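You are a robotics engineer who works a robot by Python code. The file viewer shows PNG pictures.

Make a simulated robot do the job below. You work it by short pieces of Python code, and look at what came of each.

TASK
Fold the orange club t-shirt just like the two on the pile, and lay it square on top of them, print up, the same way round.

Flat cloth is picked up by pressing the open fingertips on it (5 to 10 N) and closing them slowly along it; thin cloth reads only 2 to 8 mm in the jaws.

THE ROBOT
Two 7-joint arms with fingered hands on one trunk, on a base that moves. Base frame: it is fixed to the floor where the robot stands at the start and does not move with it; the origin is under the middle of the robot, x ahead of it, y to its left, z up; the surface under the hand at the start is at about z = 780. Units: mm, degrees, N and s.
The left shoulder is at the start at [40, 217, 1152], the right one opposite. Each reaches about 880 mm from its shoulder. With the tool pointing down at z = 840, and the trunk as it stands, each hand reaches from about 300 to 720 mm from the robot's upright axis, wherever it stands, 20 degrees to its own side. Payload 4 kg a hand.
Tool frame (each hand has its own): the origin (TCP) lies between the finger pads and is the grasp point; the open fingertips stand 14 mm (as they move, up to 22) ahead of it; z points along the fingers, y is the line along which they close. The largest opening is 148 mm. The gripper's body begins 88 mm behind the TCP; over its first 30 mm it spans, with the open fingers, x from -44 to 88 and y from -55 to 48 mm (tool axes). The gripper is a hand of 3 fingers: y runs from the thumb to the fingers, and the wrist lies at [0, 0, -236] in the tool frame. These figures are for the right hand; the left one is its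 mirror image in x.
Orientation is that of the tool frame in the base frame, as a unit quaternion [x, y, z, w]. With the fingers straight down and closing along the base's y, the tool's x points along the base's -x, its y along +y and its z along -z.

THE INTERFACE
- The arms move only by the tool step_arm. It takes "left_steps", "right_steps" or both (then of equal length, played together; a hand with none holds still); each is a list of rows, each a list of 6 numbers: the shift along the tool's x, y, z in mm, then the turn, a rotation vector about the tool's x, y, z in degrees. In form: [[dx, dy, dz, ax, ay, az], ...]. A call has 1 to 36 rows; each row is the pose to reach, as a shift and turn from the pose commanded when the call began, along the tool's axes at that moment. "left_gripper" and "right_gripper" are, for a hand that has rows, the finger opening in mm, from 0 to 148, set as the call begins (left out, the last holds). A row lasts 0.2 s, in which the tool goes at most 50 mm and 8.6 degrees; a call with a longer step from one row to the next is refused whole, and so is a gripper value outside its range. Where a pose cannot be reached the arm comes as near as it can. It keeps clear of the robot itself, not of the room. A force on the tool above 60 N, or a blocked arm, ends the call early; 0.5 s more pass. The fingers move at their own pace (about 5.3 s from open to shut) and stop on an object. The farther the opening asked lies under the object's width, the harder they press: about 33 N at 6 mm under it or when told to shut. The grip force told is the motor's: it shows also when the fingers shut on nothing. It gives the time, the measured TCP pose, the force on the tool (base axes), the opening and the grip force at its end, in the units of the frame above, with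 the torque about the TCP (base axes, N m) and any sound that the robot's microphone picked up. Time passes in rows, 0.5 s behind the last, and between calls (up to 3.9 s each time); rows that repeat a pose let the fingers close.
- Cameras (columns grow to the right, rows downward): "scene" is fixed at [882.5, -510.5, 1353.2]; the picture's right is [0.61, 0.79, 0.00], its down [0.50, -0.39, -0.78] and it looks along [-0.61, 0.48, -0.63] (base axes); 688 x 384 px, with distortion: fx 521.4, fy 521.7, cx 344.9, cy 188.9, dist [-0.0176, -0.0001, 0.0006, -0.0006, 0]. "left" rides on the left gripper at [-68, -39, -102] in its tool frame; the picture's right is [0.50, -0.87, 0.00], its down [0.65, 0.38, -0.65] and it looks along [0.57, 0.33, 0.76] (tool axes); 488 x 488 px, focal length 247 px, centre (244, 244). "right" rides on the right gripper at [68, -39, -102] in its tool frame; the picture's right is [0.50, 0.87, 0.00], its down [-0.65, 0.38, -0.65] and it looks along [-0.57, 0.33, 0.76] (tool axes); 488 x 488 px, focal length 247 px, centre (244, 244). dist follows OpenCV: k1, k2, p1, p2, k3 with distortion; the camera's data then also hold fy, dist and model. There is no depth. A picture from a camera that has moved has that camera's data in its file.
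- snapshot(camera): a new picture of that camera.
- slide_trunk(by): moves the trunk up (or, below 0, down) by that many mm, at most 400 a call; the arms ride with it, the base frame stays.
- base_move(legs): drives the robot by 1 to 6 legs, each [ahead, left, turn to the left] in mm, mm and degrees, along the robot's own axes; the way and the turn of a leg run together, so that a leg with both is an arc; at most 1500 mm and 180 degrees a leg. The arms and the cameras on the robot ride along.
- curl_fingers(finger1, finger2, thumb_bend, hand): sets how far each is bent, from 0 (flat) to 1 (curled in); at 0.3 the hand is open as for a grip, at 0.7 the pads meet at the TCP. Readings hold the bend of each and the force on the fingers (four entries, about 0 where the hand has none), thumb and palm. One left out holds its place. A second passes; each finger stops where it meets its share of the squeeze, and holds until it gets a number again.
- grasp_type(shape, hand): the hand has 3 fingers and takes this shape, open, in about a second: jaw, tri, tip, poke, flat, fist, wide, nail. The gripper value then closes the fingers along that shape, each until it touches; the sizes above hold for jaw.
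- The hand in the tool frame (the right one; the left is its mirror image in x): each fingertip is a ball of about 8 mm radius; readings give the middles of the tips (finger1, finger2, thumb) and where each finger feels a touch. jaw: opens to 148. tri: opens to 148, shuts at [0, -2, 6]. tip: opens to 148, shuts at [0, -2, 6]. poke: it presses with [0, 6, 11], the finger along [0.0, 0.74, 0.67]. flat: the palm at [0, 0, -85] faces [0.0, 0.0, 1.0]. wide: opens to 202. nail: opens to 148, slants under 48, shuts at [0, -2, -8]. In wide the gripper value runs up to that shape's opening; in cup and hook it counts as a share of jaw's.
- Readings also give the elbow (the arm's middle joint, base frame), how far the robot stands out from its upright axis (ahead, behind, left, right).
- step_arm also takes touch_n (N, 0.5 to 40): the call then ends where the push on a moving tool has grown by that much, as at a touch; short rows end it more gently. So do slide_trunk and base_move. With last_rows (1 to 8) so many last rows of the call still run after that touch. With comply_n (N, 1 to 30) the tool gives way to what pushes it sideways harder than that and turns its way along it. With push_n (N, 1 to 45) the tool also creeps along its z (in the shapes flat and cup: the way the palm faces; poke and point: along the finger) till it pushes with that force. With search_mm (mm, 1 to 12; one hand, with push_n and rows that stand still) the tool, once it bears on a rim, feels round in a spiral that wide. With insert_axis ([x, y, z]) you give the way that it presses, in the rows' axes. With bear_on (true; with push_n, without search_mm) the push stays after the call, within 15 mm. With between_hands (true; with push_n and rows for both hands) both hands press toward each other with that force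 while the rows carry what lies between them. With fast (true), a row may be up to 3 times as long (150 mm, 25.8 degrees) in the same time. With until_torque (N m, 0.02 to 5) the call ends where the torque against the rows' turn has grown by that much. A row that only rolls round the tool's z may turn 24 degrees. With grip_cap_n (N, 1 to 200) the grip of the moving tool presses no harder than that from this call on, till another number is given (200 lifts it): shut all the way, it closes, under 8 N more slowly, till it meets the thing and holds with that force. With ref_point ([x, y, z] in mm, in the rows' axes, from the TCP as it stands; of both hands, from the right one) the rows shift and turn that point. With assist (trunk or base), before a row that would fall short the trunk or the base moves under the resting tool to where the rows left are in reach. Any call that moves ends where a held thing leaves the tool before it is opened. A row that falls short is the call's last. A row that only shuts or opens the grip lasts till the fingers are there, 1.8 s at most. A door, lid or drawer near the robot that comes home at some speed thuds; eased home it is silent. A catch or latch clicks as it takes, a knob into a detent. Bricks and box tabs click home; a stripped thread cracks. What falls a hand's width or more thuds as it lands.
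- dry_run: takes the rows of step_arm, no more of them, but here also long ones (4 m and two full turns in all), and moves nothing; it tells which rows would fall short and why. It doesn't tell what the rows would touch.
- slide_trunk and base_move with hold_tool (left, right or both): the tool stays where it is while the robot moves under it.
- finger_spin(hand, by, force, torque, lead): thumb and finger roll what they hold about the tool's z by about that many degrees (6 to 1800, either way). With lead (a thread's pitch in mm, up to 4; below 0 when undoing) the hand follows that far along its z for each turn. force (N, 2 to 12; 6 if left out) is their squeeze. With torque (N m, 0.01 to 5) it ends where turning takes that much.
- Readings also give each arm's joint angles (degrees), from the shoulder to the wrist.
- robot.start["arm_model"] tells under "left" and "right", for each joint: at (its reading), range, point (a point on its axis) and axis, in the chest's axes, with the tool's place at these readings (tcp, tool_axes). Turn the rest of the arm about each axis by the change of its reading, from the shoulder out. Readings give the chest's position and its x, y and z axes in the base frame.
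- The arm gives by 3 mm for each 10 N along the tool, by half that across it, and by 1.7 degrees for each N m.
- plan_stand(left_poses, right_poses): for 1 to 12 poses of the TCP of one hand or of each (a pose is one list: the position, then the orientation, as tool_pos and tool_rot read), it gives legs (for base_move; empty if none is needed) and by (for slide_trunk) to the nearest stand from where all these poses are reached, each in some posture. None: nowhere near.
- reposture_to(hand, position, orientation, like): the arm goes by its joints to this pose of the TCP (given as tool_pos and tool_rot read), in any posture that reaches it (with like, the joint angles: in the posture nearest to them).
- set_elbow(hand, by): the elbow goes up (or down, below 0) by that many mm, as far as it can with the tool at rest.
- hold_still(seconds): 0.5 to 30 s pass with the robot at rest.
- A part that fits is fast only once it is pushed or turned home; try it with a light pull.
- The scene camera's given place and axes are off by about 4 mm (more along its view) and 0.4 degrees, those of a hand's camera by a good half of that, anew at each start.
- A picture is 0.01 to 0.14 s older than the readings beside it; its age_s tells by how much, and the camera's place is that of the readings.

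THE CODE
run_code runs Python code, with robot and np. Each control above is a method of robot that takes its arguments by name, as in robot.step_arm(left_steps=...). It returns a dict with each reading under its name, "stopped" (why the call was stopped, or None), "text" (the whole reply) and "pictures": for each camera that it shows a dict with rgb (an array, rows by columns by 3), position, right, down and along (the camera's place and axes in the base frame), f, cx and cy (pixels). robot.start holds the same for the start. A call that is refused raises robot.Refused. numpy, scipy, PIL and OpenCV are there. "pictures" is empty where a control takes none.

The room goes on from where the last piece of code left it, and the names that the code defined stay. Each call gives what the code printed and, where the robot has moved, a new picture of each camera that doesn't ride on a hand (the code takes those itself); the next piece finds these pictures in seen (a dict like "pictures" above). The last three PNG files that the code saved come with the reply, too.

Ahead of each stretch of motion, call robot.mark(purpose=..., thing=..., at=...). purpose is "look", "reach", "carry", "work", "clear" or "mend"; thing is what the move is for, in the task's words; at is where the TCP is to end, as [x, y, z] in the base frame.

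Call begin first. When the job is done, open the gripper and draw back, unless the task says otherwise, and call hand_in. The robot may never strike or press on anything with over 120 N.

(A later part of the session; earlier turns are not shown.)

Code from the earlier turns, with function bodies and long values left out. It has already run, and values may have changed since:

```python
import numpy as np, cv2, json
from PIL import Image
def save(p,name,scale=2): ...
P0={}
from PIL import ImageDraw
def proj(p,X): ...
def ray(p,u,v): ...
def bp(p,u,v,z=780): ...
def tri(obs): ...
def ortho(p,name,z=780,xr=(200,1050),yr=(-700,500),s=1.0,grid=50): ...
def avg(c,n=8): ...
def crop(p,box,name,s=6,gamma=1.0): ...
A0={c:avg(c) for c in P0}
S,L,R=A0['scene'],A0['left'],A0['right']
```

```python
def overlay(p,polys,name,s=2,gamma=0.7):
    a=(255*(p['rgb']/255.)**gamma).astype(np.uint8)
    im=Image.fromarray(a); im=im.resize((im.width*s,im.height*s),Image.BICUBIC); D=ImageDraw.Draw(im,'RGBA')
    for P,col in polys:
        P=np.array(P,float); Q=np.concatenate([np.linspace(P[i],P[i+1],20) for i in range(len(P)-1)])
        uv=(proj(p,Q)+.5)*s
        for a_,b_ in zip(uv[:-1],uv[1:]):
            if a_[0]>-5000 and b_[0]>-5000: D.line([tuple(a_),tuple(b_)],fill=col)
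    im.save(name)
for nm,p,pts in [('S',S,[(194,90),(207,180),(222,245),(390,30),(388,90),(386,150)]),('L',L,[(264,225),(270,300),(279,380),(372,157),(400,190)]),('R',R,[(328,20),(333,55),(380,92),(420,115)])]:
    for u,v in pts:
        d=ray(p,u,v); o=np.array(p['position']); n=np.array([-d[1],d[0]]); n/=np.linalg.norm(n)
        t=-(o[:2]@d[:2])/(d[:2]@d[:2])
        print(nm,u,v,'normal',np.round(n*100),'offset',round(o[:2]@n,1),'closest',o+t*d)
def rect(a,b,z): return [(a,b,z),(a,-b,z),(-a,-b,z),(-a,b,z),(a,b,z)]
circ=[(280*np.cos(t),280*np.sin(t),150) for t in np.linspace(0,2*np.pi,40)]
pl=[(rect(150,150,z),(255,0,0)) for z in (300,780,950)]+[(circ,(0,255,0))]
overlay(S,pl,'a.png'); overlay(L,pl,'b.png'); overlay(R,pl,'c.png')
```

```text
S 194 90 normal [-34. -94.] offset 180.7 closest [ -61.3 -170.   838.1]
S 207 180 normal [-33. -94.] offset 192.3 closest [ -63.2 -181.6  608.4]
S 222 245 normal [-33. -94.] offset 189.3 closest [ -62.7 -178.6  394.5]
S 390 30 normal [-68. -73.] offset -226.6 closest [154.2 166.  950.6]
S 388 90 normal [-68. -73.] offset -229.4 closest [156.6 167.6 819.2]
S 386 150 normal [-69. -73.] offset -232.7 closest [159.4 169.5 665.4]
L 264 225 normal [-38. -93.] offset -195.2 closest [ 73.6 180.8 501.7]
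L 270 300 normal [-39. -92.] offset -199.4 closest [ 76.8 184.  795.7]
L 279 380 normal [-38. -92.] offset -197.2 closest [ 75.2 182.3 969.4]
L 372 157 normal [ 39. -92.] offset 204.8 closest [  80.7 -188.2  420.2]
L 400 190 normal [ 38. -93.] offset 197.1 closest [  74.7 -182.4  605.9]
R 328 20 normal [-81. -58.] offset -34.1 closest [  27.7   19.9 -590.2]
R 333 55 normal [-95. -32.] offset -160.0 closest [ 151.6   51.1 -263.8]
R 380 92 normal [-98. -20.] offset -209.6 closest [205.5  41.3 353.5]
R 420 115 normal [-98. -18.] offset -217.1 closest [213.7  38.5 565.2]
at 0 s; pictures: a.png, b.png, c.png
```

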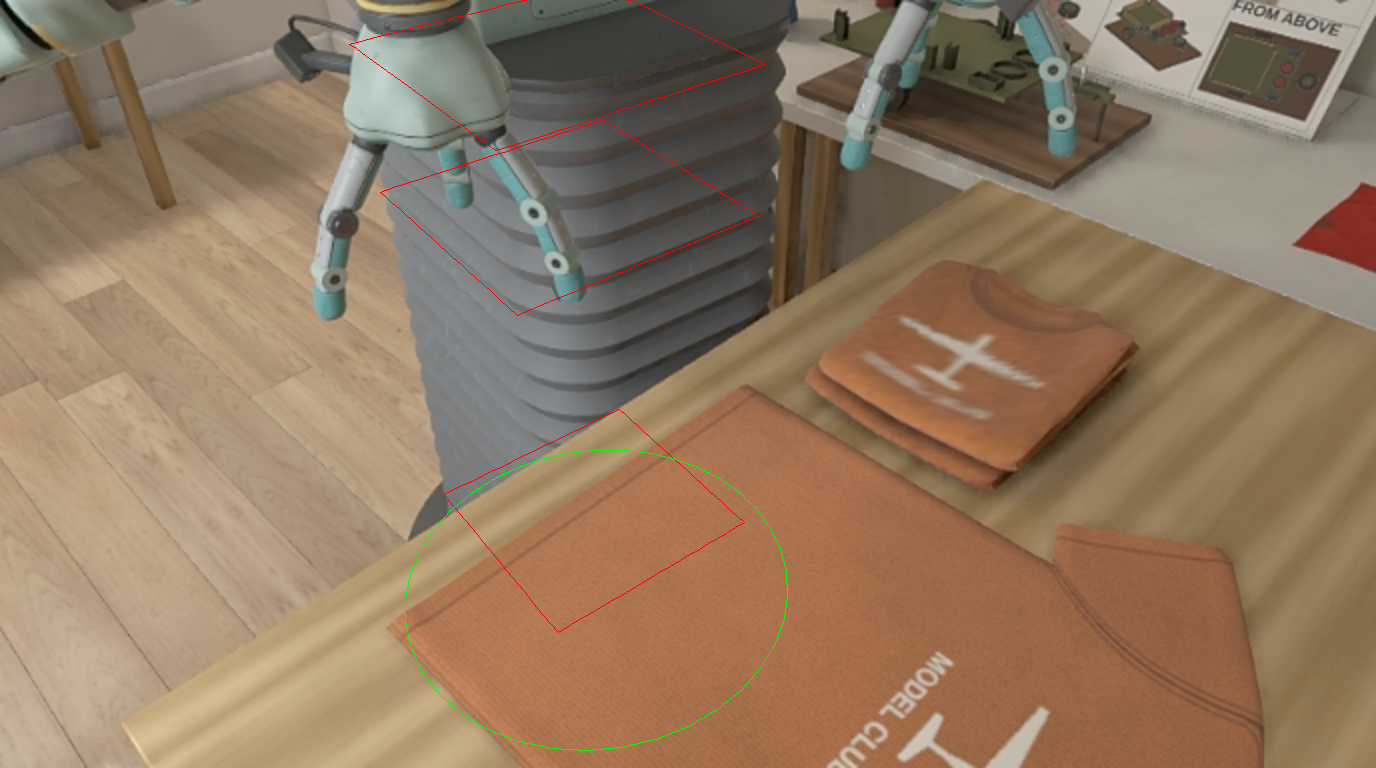

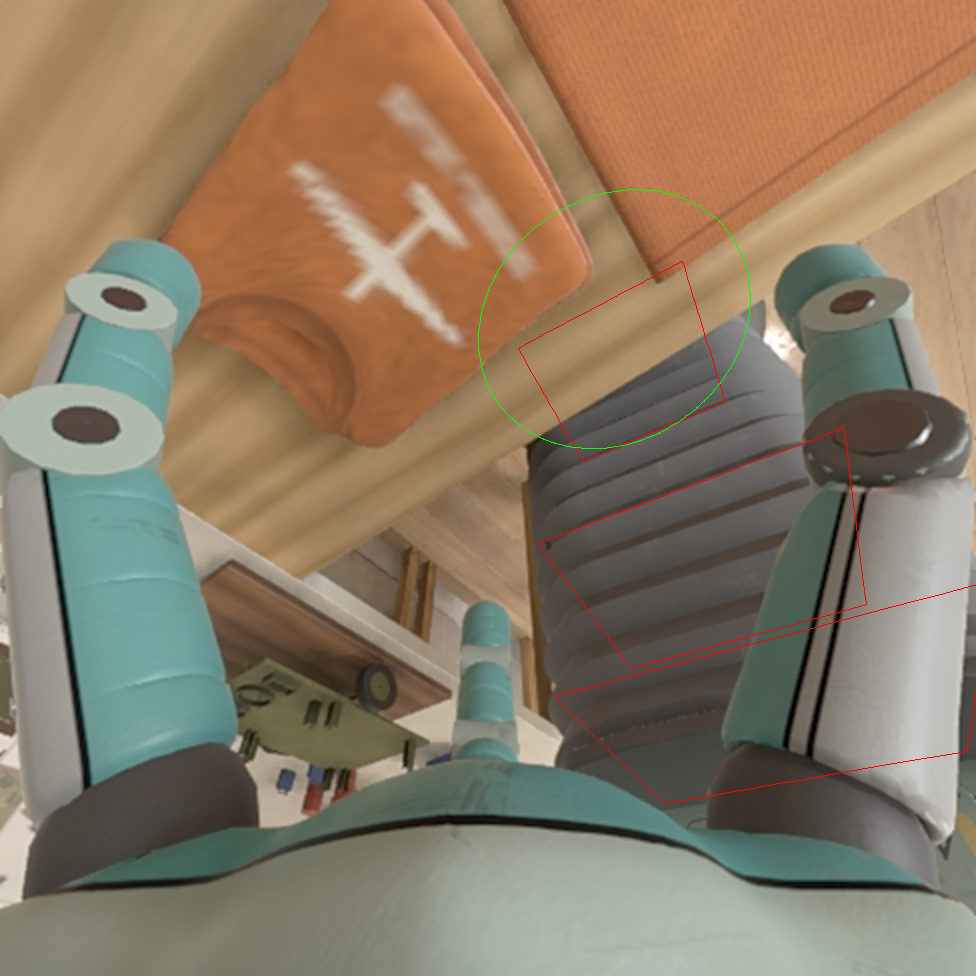

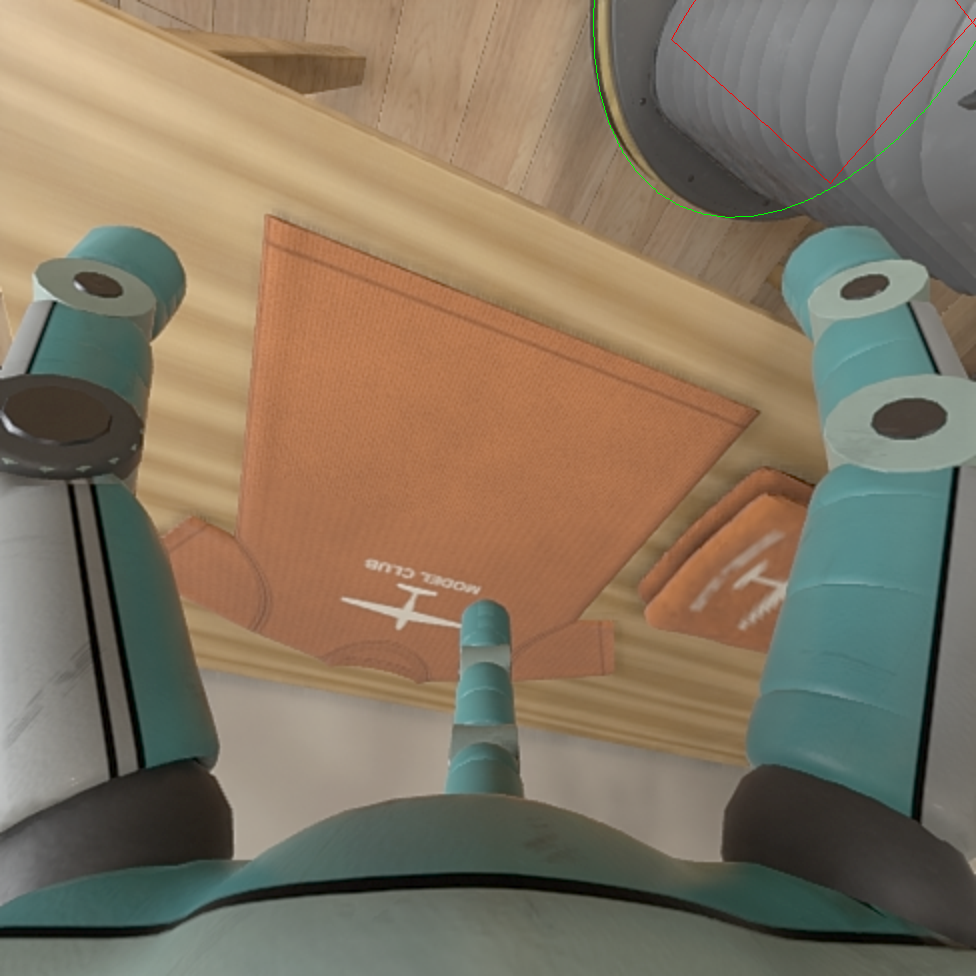

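```python
from scipy.spatial.transform import Rotation as Rot, Slerp
from scipy.optimize import least_squares
TH=np.radians(7.9)
U=np.array([np.cos(TH),np.sin(TH),0]); V=np.array([-np.sin(TH),np.cos(TH),0]); Z=np.array([0,0,1.])
def W(u,v,z): return u*U+v*V+z*Z
def T(p): p=np.asarray(p,float); return np.array([p@U,p@V,p[2]])
def ot(p,name,z=780,ur=(250,950),vr=(-680,250),s=1.3,grid=50,marks=(),gamma=0.85):
    us=ur[1]-(np.arange(int((ur[1]-ur[0])*s))+.5)/s; vs=vr[1]-(np.arange(int((vr[1]-vr[0])*s))+.5)/s
    Ug,Vg=np.meshgrid(us,vs,indexing='ij')
    X=Ug[...,None]*U+Vg[...,None]*V+z*Z
    uv=proj(p,X).astype(np.float32)
    im=cv2.remap(p['rgb'],uv[...,0],uv[...,1],cv2.INTER_CUBIC)
    im=(255*(im/255.)**gamma).astype(np.uint8)
    I=Image.fromarray(im); D=ImageDraw.Draw(I,'RGBA')
    if grid:
        for x in range(int(np.ceil(ur[0]/grid))*grid,ur[1]+1,grid):
            r=(ur[1]-x)*s; D.line([(0,r),(I.width,r)],fill=(0,255,255,60)); D.text((2,r),str(x),fill=(255,255,0))
        for y in range(int(np.ceil(vr[0]/grid))*grid,vr[1]+1,grid):
            c=(vr[1]-y)*s; D.line([(c,0),(c,I.height)],fill=(0,255,255,60)); D.text((c+2,I.height-12),str(y),fill=(255,255,0))
    for m in marks:
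        r=(ur[1]-m[0])*s; c=(vr[1]-m[1])*s; D.ellipse([c-3,r-3,c+3,r+3],outline=(0,255,0))
    if name: I.save(name)
    return I
print('leg foot',T(bp(R,182,30,0)),T(bp(R,182,43,0)))
ot(S,'a.png',z=779); ot(R,'b.png',z=779)
AM=robot.start['arm_model']
def fk(h,q):
    m=AM[h]; Rm=np.eye(3); t=np.zeros(3); pts=[]
    for i in range(7):
        p=np.array(m['point'][i]); a=np.array(m['axis'][i]); a=a/np.linalg.norm(a)
        pts.append(Rm@p+t)
        Ri=Rot.from_rotvec(a*np.radians(q[i]-m['at'][i])).as_matrix()
        t=Rm@(p-Ri@p)+t; Rm=Rm@Ri
    return Rm@np.array(m['tcp'])+t, Rm@np.array(m['tool_axes']).T, np.array(pts)
def ori(yaw,tilt=0,tdir=0):
    # yaw: turn of the start orientation (tool y = +v) about z; tilt: fingers lean toward direction tdir (deg from +u)
    R0=Rot.from_euler('z',np.degrees(TH)+yaw,degrees=True)*Rot.from_quat([0,1,0,0])
    d=np.cos(np.radians(tdir))*U+np.sin(np.radians(tdir))*V
    return Rot.from_rotvec(np.cross(-Z,d)*np.radians(tilt))*R0
print(ori(0,30,0).apply([0,0,1]))
r=robot.plan_stand(left_poses=[list(W(372,-183,797))+list(ori(0).as_quat())],right_poses=[list(W(785,-183,797))+list(ori(0).as_quat())])
print(r['text'])
```

```text
leg foot [ 307.8 -560.4    0. ] [ 341.6 -552.7    0. ]
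[ 0.5  0.1 -0.9]
legs: [[150.0, 0.0, 0.0], [0.0, 0.0, 15.0]]
by: -300.0
at 0 s; pictures: scene, a.png, b.png
```

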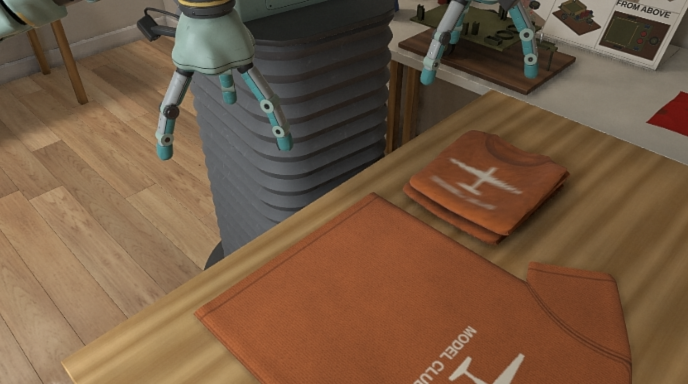

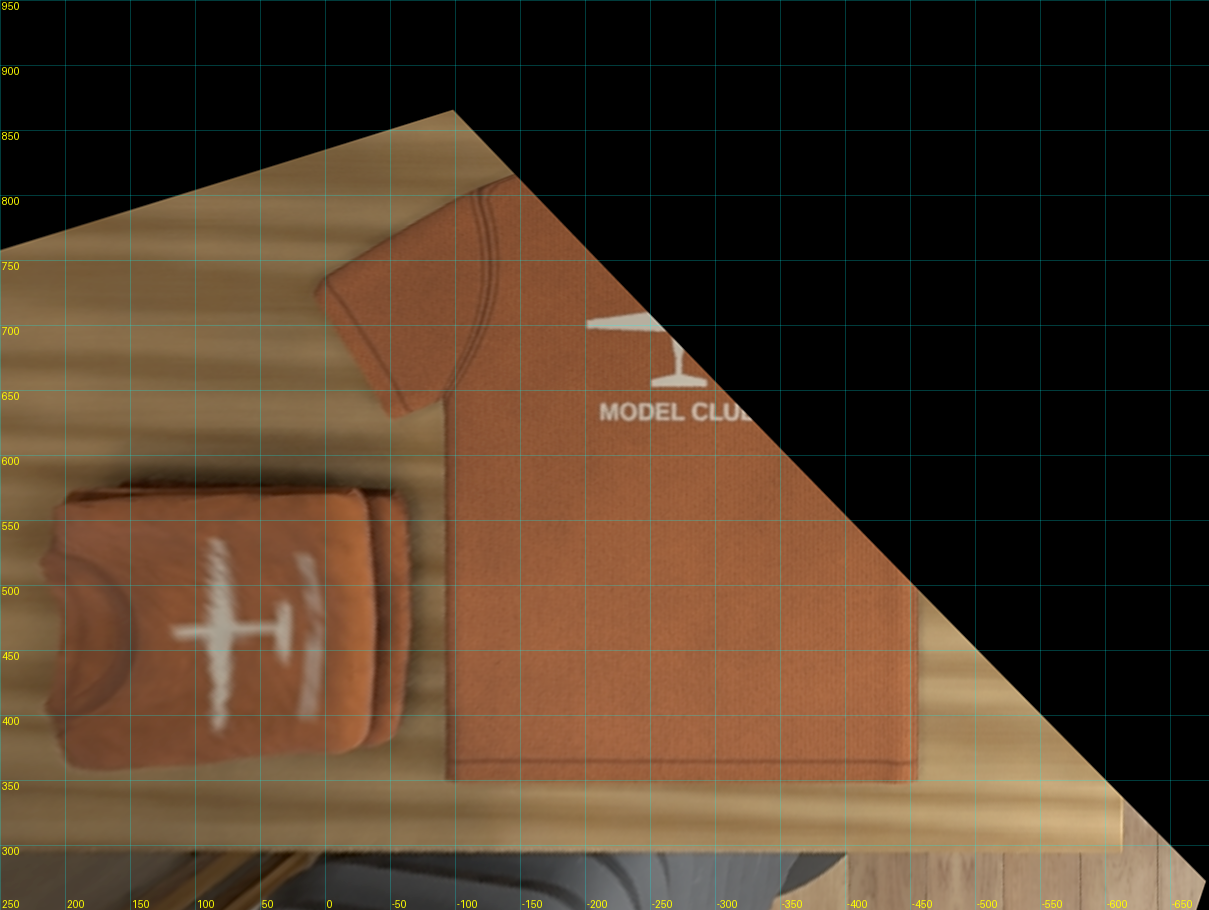

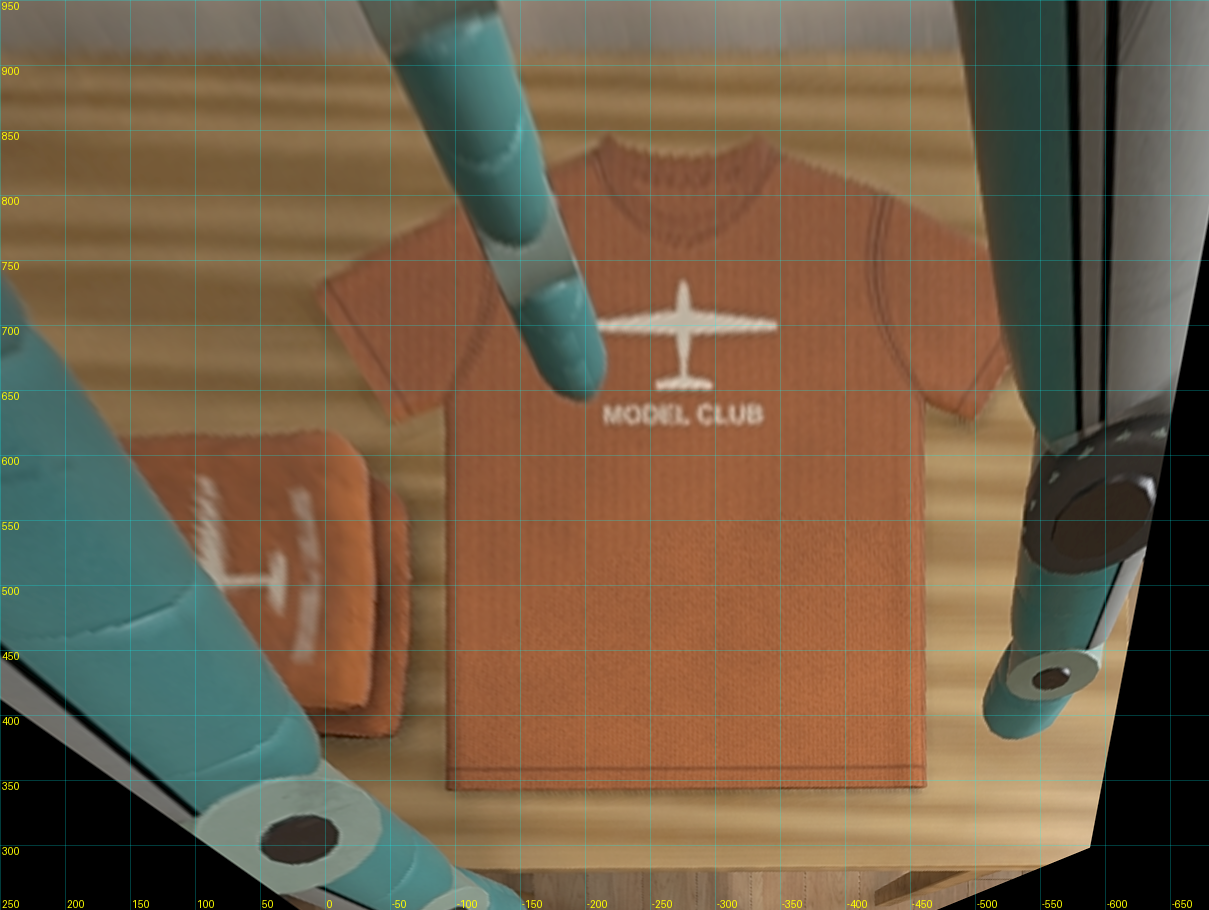

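```python
crop(S,(180,0,410,110),'a.png',5,0.55)
crop(L,(250,140,420,420),'b.png',4,0.55)
crop(R,(280,0,488,160),'c.png',5,0.7)
```

```text
at 0 s; pictures: a.png, b.png, c.png
```

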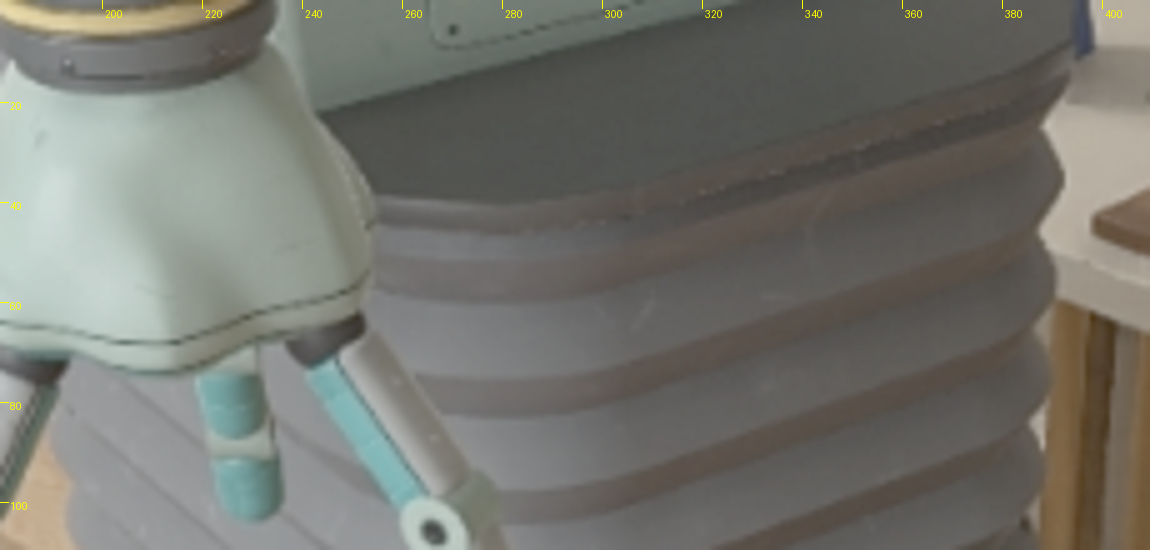

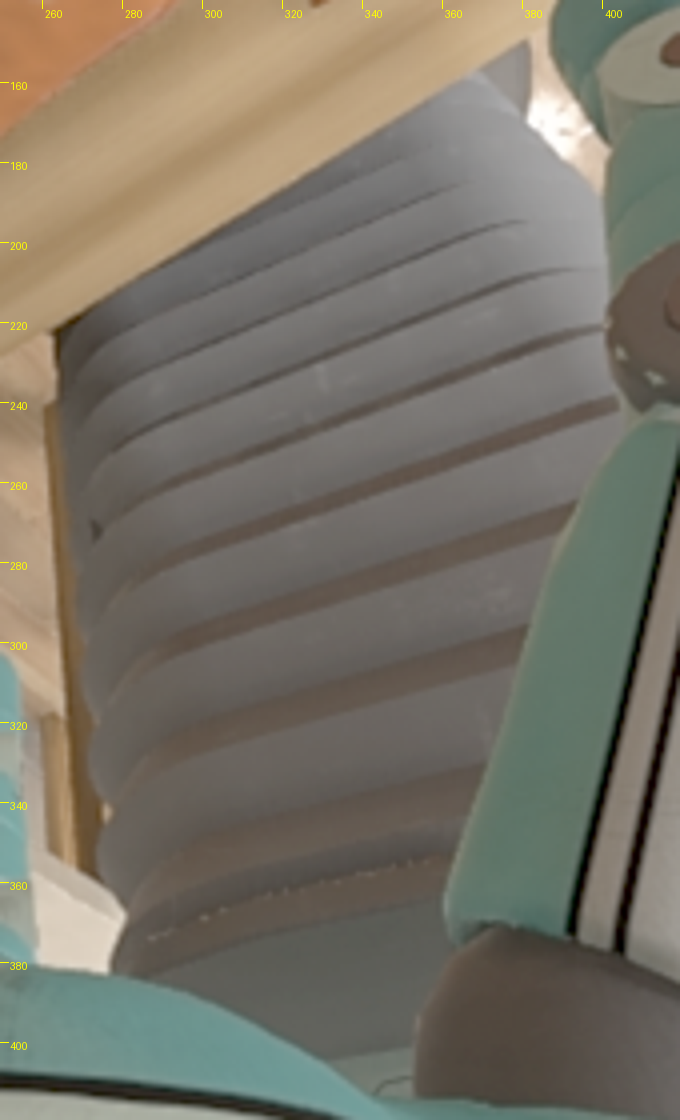

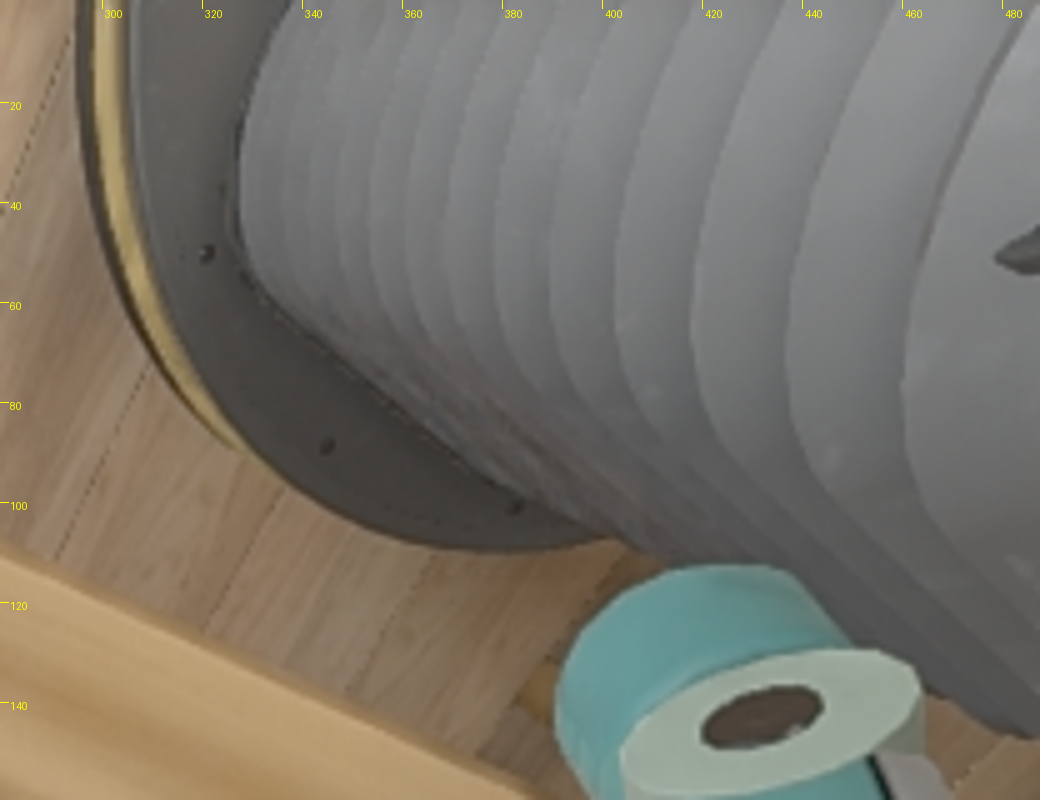

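```python
def line_y(obs):
    A=[];b=[]
    for p,u,v in obs:
        d=ray(p,u,v); o=np.array(p['position']); n=np.array([-d[2],d[0]]); n/=np.linalg.norm(n)
        A.append(n); b.append(n@o[[0,2]])
    return np.linalg.lstsq(np.array(A),np.array(b),rcond=None)[0]
print('cap dotted',line_y([(S,320,37.5),(S,368,23),(L,301,367),(L,350,355)]))
print('chest foot',line_y([(S,250,20.3),(S,320,1.5),(L,335,403),(L,350,401)]))
print('rib2',line_y([(S,340,40),(S,370,30),(L,310,344),(L,360,332)]))
for u,v in [(333,57),(350,71),(380,97),(400,107)]: print(bp(R,u,v,200))
zc=line_y([(S,320,37.5),(S,368,23),(L,301,367),(L,350,355)])[1]
for u,v in [(256,44),(270,45),(285,45),(300,43),(320,37.5),(368,23),(385,15),(393,9)]: print(bp(S,u,v,zc))
```

```text
cap dotted [ 277.6 1042. ]
chest foot [ 150.8 1040.5]
rib2 [ 78.2 922. ]
[198.6 -74.6 200. ]
[198.2  -6.2 200. ]
[199.8 128.1 200. ]
[186.7 208.2 200. ]
[ 239.7 -174.5 1042. ]
[ 255.1 -160.4 1042. ]
[ 268.3 -143.4 1042. ]
[ 275.7 -122.5 1042. ]
[ 277.5  -88.1 1042. ]
[ 277.7    3.8 1042. ]
[ 268.5   47.1 1042. ]
[ 256.4   75.2 1042. ]
at 0 s; pictures: none, as the robot has not moved
```

```python
def chest_of(bu,bv,hd,cz):
    Rb=Rot.from_euler('z',np.degrees(TH)+hd,degrees=True)
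    return W(bu,bv,cz)+Rb.apply([3.6,1.3,0]),Rb
def ik(h,pos,rot,ch,q0,wreg=0.02):
    cp,Rb=ch; pt=Rb.inv().apply(pos-cp); Rt=Rb.inv()*rot
    rg=np.array(AM[h]['range'])
    def f(q):
        p,Rm,_=fk(h,q)
        return np.r_[p-pt,300*(Rot.from_matrix(Rm)*Rt.inv()).as_rotvec(),wreg*(q-q0)]
    s=least_squares(f,np.clip(q0,rg[:,0]+1.1,rg[:,1]-1.1),bounds=(rg[:,0]+1,rg[:,1]-1))
    return s.x,np.linalg.norm(s.fun[:6]),fk(h,s.x)[2]
def segd(a,b,c,d):
    P=np.linspace(a,b,25);Q=np.linspace(c,d,25); return np.linalg.norm(P[:,None]-Q[None],axis=2).min()
qL0=np.array(AM['left']['at']); qR0=np.array(AM['right']['at'])
for hd in (20,28,35):
  for bv in (-130,-170,-210):
    ch=chest_of(32,bv,hd,1070)
    ql,el,pl=ik('left',W(374,-180,797),ori(0),ch,qL0)
    qr,er,pr=ik('right',W(783,-180,797),ori(0),ch,qR0)
    dd=min(segd(pl[5],pl[5]-[0,0,200],pr[1],pr[3]),segd(pl[5],pl[3],pr[1],pr[3]),segd(pl[5],pl[3],pr[5],pr[3]))
    print(hd,bv,'L',ql.round(),round(el,1),pl[5].round(),'R',qr.round(),round(er,1),round(np.linalg.norm(pr[5]-pr[1])),'gap',round(dd))
```

```text
20 -130 L [  89.  -14.  -97.   99. -123.  101.  -28.] 0.0 [ 301. -165.  -37.] R [  86.   13.  -81.   11. -132.  105.   75.] 8.9 646 gap 89
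20 -170 L [  89.   -8.  -97.  105. -123.  101.  -29.] 0.0 [ 314. -128.  -37.] R [  86.    9.  -82.   11. -130.  103.   79.] 16.4 646 gap 112
20 -210 L [  89.   -2.  -97.  109. -124.  101.  -30.] 0.0 [328. -90. -37.] R [  86.    6.  -84.   11. -128.  102.   83.] 25.7 646 gap 133
28 -130 L [  90.  -22.  -97.   94. -121.  100.  -34.] 0.0 [ 275. -206.  -37.] R [  83.   33.  -79.   37. -134.  109.   87.] 0.0 629 gap 123
28 -170 L [  90.  -15.  -97.   99. -122.  100.  -34.] 0.0 [ 294. -171.  -37.] R [  84.   26.  -80.   29. -134.  108.   86.] 0.1 638 gap 136
28 -210 L [  90.   -9.  -97.  103. -122.   99.  -36.] 0.0 [ 312. -135.  -37.] R [  85.   15.  -80.   11. -133.  106.   81.] 2.8 646 gap 130
35 -130 L [  80.  -22.  -90.   95. -136.  112.  -45.] 25.8 [ 259. -208.  -39.] R [  81.   47.  -78.   51. -134.  110.   93.] 0.0 607 gap 159
35 -170 L [  91.  -22.  -98.   94. -120.   99.  -39.] 0.0 [ 271. -206.  -37.] R [  81.   41.  -78.   47. -134.  110.   94.] 0.0 615 gap 151
35 -210 L [  91.  -16.  -98.   98. -120.   98.  -41.] 0.0 [ 294. -173.  -37.] R [  82.   35.  -79.   40. -135.  110.   94.] 0.0 625 gap 169
at 0 s; pictures: none, as the robot has not moved
```

```python
ST=dict(robot.start)
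def upd(r):
    for k,v in r.items():
        if k not in('pictures','text'): ST[k]=v
    return r
def pose(h): return np.array(ST[h+'_tool_pos'],float),Rot.from_quat(ST[h+'_tool_rot'])
def show(r=None):
    if r is not None and r.get('stopped'): print('STOPPED',r['stopped'])
    for h in('left','right'):
        p,q=pose(h)
        print(h,'uvz',T(p),'F',T(ST[h+'_force']),'w',ST[h+'_gripper_width'],'grip',ST[h+'_finger_force'],'q',np.round(ST[h+'_joint angles']),'elb',T(ST[h+'_elbow']).round())
    b=ST['robot x, y, heading']; print('base',T([b[0],b[1],0])[:2],round(b[2]-np.degrees(TH),1),'chest z',ST['chest position'][2],'t',ST['t'])
def leg_to(bu,bv,hd):
    x,y,h=ST['robot x, y, heading']; d=W(bu,bv,0)[:2]-[x,y]; h0=np.radians(h)
    d=np.array([[np.cos(h0),np.sin(h0)],[-np.sin(h0),np.cos(h0)]])@d
    th=TH+np.radians(hd)-h0
    if abs(th)>1e-3:
        M=np.array([[np.sin(th),-(1-np.cos(th))],[1-np.cos(th),np.sin(th)]])/th; d=np.linalg.solve(M,d)
    return [float(d[0]),float(d[1]),float(np.degrees(th))]
lg=leg_to(30,-215,34); print(lg)
robot.mark(purpose='reach',thing='orange club t-shirt',at=list(W(778,-167,800)))
r=upd(robot.base_move(legs=[lg])); show(r); print(r['text'][:600])
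```

```text
[-19.881662214817954, -218.0027132454594, 41.9]
left uvz [ 380.5   74.3 1043.4] F [ 0.3  0.2 -0.1] w 147.9 grip 0.0 q [ 109.   20.  -91.  101. -108.  112.  -45.] elb [ 168.  260. 1264.]
right uvz [ 476.6 -256.9 1005.7] F [-0.1  0.   0.2] w 147.9 grip 0.0 q [  91.   63.  -70.  132. -124.  133.  112.] elb [ 509. -523. 1164.]
base [  26.6 -211.7] 33.6 chest z 1150.8 t 2.8
t: 2.8
left_tool_pos: [366.7, 125.9, 1043.4]
left_tool_rot: [-0.353, 0.935, 0.001, -0.001]
left_force: [0.3, 0.2, -0.1]
left_ft_torque: [-0.06, 0.04, 0.0]
left_gripper_width: 147.9
left_finger_force: 0.0
left_shape: jaw
left_bend: [0.3, 0.3, 0.3]
left_finger forces: [0.0, 0.1, 0.0, 0.1, 0.0, 0.0]
left_fingertips: [[-70.5, 41.3, 5.6], [71.2, 41.2, 6.0], [0.4, -81.9, 5.3]]
left_joint angles: [108.6, 19.6, -91.1, 100.9, -108.5, 112.0, -45.1]
left_elbow: [131.0, 281.0, 1264.0]
right_tool_pos: [507.4, -189.0, 1005.7]
right_tool_rot: [-0.353, 0.935, 0.0, -0.001]
right_force: [-0.1, 0.0, 0.2]
right_f
at 3 s; pictures: scene
```

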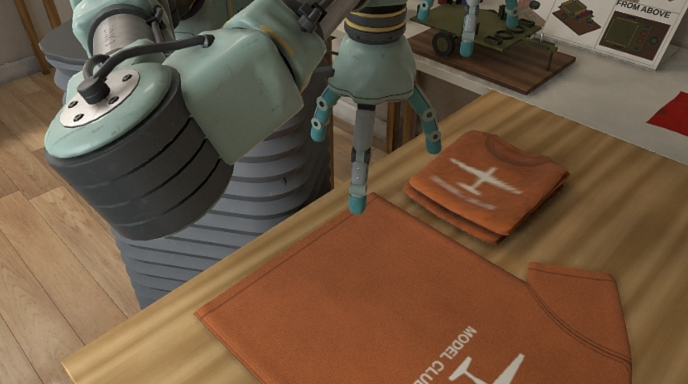

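```python
from scipy.interpolate import CubicSpline, PchipInterpolator
CMD={}
def cur(h): return CMD.get(h) or pose(h)
def path(h,wps,n,ease=True,start=None):
    # smooth path through waypoints [(pos,rot)], n rows
    p0,r0=start or cur(h); P=np.array([p0]+[w[0] for w in wps]); Rs=Rot.concatenate([r0]+[w[1] for w in wps])
    d=np.maximum(np.linalg.norm(np.diff(P,axis=0),axis=1),1e-3)+ 2*np.degrees((Rs[:-1].inv()*Rs[1:]).magnitude())
    s=np.r_[0,np.cumsum(d)]/d.sum(); t=np.arange(1,n+1)/n
    if ease: t=0.5*t+0.5*(3*t*t-2*t**3)
    t=np.clip(t,0,1); s[-1]=1
    Pp=PchipInterpolator(s,P)(t); Rr=Slerp(s,Rs)(t)
    return [(Pp[i],Rr[i]) for i in range(n)]
def rows(h,ps):
    p0,r0=cur(h)
    return [[float(x) for x in np.r_[r0.inv().apply(p-p0),np.degrees((r0.inv()*r).as_rotvec())]] for p,r in ps]
def dry(left=None,right=None):
    kw={}
    if left: kw['left_steps']=rows('left',left)
    if right: kw['right_steps']=rows('right',right)
    for k,v in kw.items():
        a=np.diff(np.vstack([np.zeros(6),v]),axis=0); print(k,'max step',np.linalg.norm(a[:,:3],axis=1).max().round(1),np.linalg.norm(a[:,3:],axis=1).max().round(1))
    r=robot.dry_run(**kw); print(r['text']); return r
def go(left=None,right=None,**kw):
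    if left: kw['left_steps']=rows('left',left)
    if right: kw['right_steps']=rows('right',right)
    r=upd(robot.step_arm(**kw))
    for h,ps in(('left',left),('right',right)):
        if ps:
            if r.get('stopped') or 'push_n' in kw or 'touch_n' in kw or np.linalg.norm(pose(h)[0]-ps[-1][0])>4: CMD.pop(h,None)
            else: CMD[h]=ps[-1]
    show(r); return r
A1={c:avg(c,4) for c in ('left','right')}
ot(A1['left'],'a.png',z=779); ot(A1['right'],'b.png',z=779); save(A1['right'],'c.png')
pl=path('left',[(W(385,-100,930),ori(5)),(W(381,-167,815),ori(0))],14)
pr=path('right',[(W(720,-185,900),ori(5)),(W(778,-167,815),ori(0))],14)
dry(pl,pr)
```

```text
left_steps max step 29.0 3.9
right_steps max step 32.9 3.4
every row is in reach
left fingertips at the last pose, as now bent (base frame): [[463.0, -62.0, 810.0], [323.0, -82.0, 810.0], [410.0, -194.0, 811.0]]
right fingertips at the last pose, as now bent (base frame): [[716.0, -27.0, 811.0], [856.0, -8.0, 811.0], [803.0, -139.0, 811.0]]
at 3 s; pictures: scene, a.png, b.png, c.png
```

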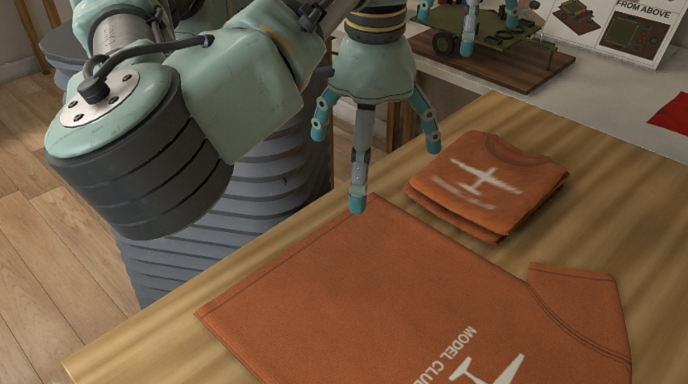

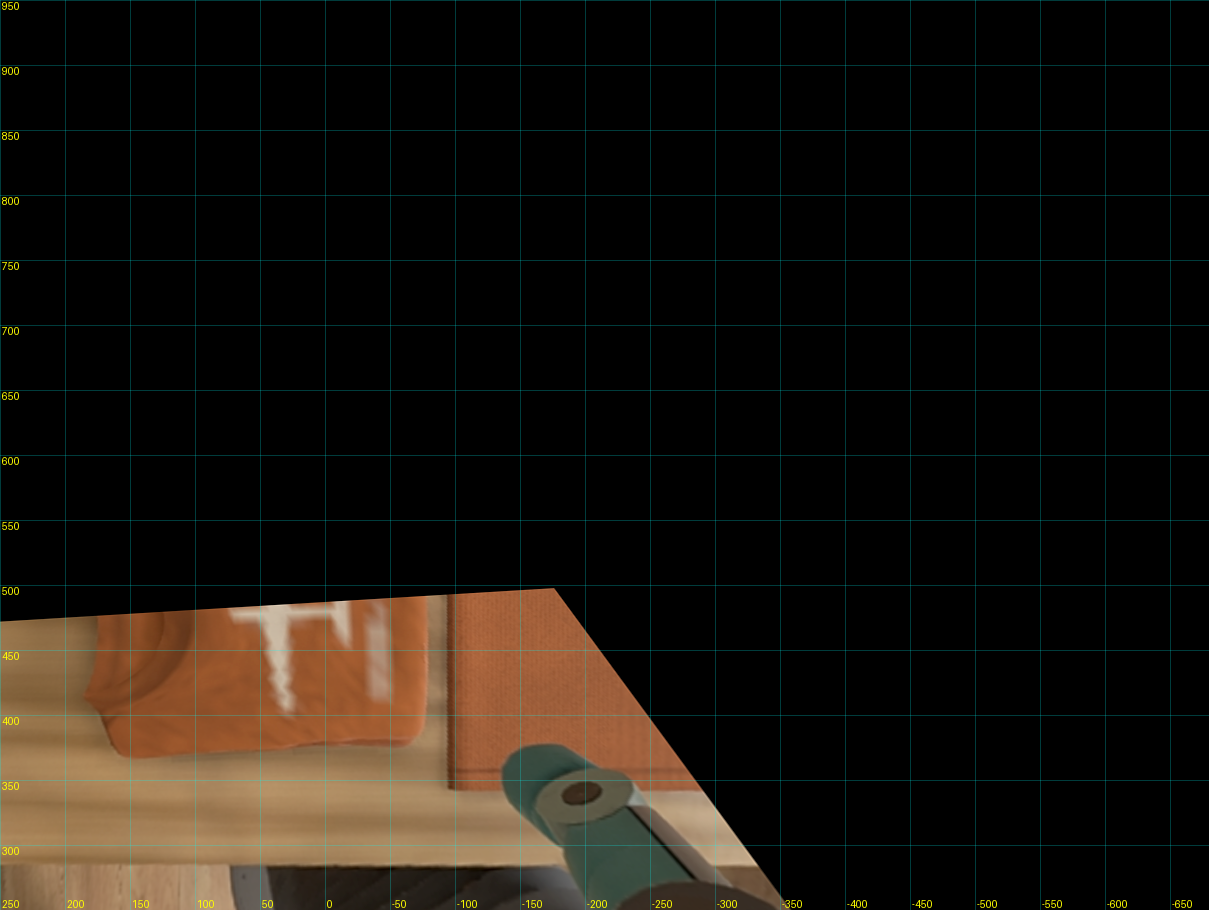

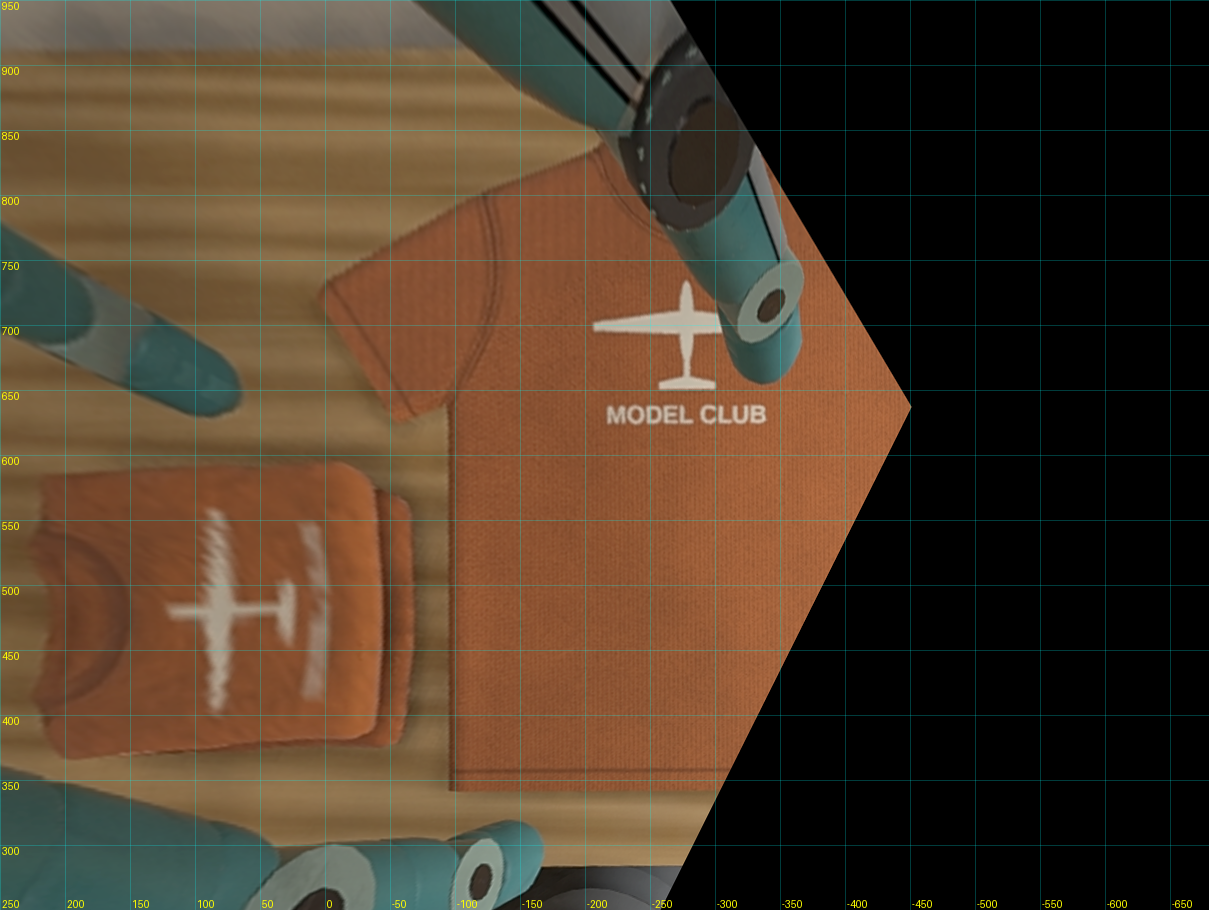

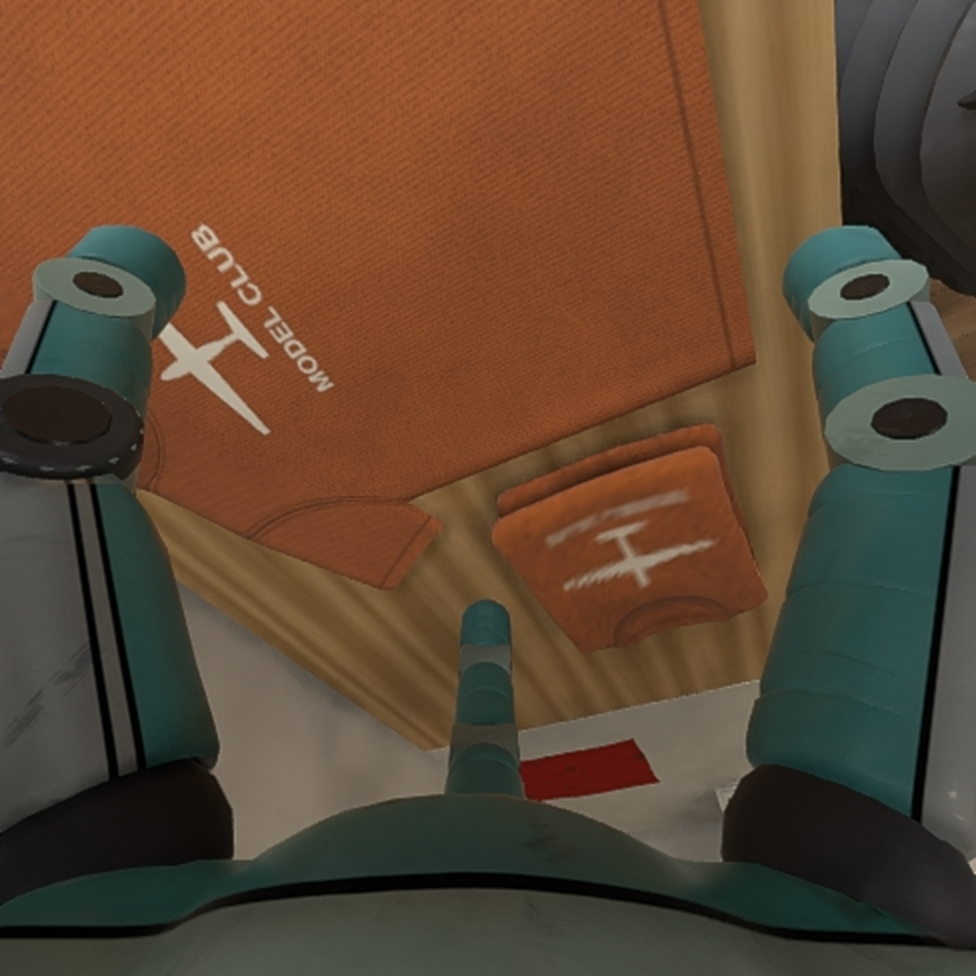

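```python
robot.mark(purpose='reach',thing='orange club t-shirt',at=list(W(778,-169,812)))
pl=path('left',[(W(385,-115,920),ori(5)),(W(378,-169,812),ori(0))],17)
pr=path('right',[(W(725,-185,900),ori(5)),(W(778,-169,812),ori(0))],17)
r=go(pl,pr,left_gripper=56,right_gripper=56)
print(r['left_fingertips'],r['right_fingertips'],r['pictures'].keys())
def hands(n=1):
    d={c:avg(c,n) for c in('left','right')}
    Image.fromarray(np.hstack([d['left']['rgb'],d['right']['rgb']])).resize((1464,732),Image.LANCZOS).save('h.png'); return d
H=hands()
```

```text
left uvz [ 376.6 -168.9  813.3] F [0.2 0.1 0. ] w 55.0 grip 0.1 q [  85.  -14. -104.   98. -125.   93.  -38.] elb [ 291.   92. 1113.]
right uvz [ 779.9 -167.7  811.2] F [-0.4 -0.   0.8] w 54.3 grip 0.1 q [  77.   28.  -75.   32. -135.  102.   94.] elb [ 534. -307. 1084.]
base [  26.6 -211.7] 33.6 chest z 1150.8 t 7.4
[[-29.7, 18.3, 6.0], [30.3, 17.8, 5.0], [-0.6, -35.6, 5.4]] [[30.9, 17.7, 6.5], [-30.9, 17.8, 6.2], [0.1, -34.9, 6.0]] dict_keys([])
at 7 s; pictures: scene, h.png
```

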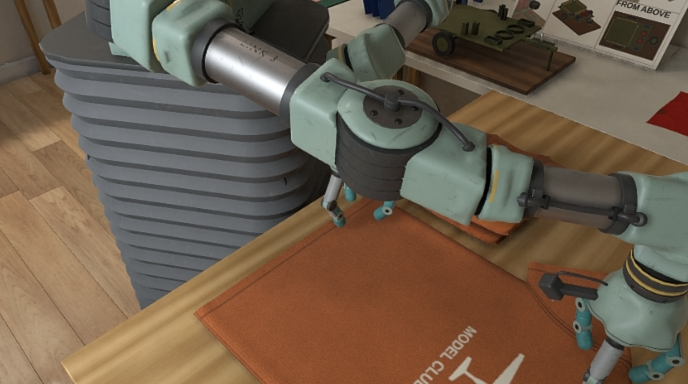

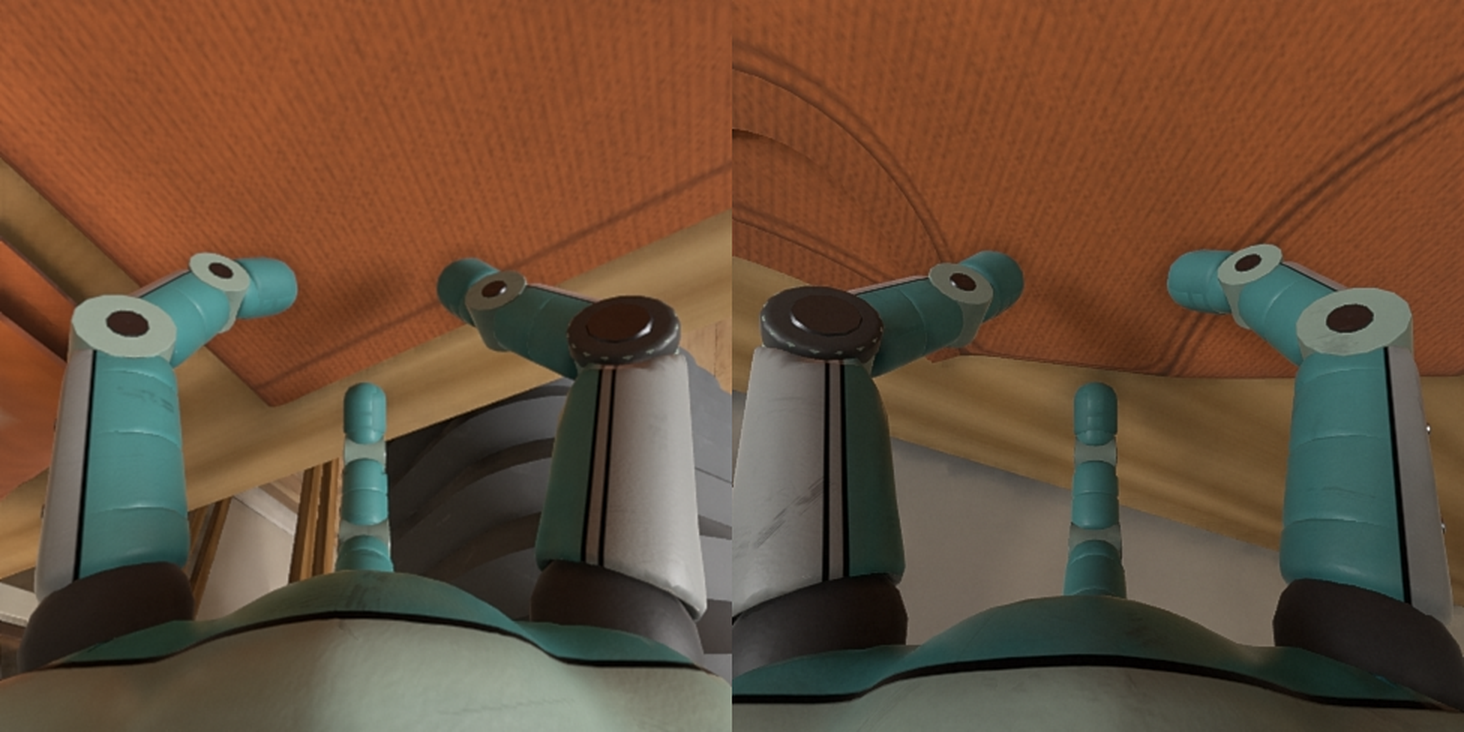

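```python
robot.mark(purpose='reach',thing='orange club t-shirt',at=list(W(778,-169,795)))
r=go([cur('left')]*8,[cur('right')]*8,push_n=7)
print(r['text'])
H=hands(4)
crop(H['right'],(0,0,250,260),'a.png',4,0.7)
```

```text
left uvz [ 376.4 -168.8  796.8] F [0.3 1.1 4.3] w 56.2 grip 0.1 q [  83.  -14. -106.   97. -126.   92.  -38.] elb [ 291.   90. 1102.]
right uvz [ 780.1 -167.7  795.9] F [-0.2 -0.8  8.1] w 56.4 grip 0.0 q [  76.   26.  -74.   27. -135.  100.   93.] elb [ 531. -295. 1076.]
base [  26.6 -211.7] 33.6 chest z 1150.9 t 9.7
t: 9.7
left_tool_pos: [396.0, -115.5, 796.8]
left_tool_rot: [-0.069, 0.998, -0.001, 0.001]
left_force: [0.1, 1.1, 4.3]
left_mean force: [0.08, 0.6, 1.43]
left_ft_torque: [-0.1, 0.06, -0.01]
left_gripper_width: 56.2
left_finger_force: 0.1
left_shape: jaw
left_bend: [0.55, 0.55, 0.55]
left_finger forces: [0.0, 0.1, 0.0, 0.0, 0.0, 0.0]
left_fingertips: [[-31.1, 17.9, 5.7], [30.8, 18.1, 6.0], [-0.6, -35.6, 5.4]]
left_joint angles: [83.2, -13.9, -105.8, 96.6, -125.9, 91.5, -38.2]
left_elbow: [276.0, 129.0, 1102.0]
right_tool_pos: [795.7, -58.9, 795.9]
right_tool_rot: [-0.068, 0.998, 0.001, -0.001]
right_force: [-0.1, -0.8, 8.1]
right_mean force: [0.01, -0.27, 3.01]
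right_ft_torque: [-0.07, -0.04, -0.02]
right_gripper_width: 56.4
right_finger_force: 0.0
right_shape: jaw
right_bend: [0.55, 0.55, 0.55]
right_finger forces: [0.0, 0.1, 0.0, 0.1, 0.1, 0.0]
right_fingertips: [[30.9, 17.6, 5.1], [-30.9, 17.8, 6.2], [0.8, -35.7, 6.0]]
right_joint angles: [75.9, 26.2, -74.1, 26.9, -134.8, 99.6, 92.7]
right_elbow: [566.0, -219.0, 1076.0]
left joints allow a turn about the tool's z of: [140.0, -230.0]
right joints allow a turn about the tool's z of: [80.0, -260.0]
trunk travel left (down, up): [-322.0, 184.0]
robot x, y, heading: [55.4, -206.0, 41.5]
stands out: [720.0, 280.0, 280.0, 450.0]
chest position: [58.5, -199.3, 1150.9]
chest axes: [[0.7507, 0.6607, -0.0036], [-0.6607, 0.7507, 0.0014], [0.0036, 0.0014, 1.0]]
at 10 s; pictures: scene, h.png, a.png
```

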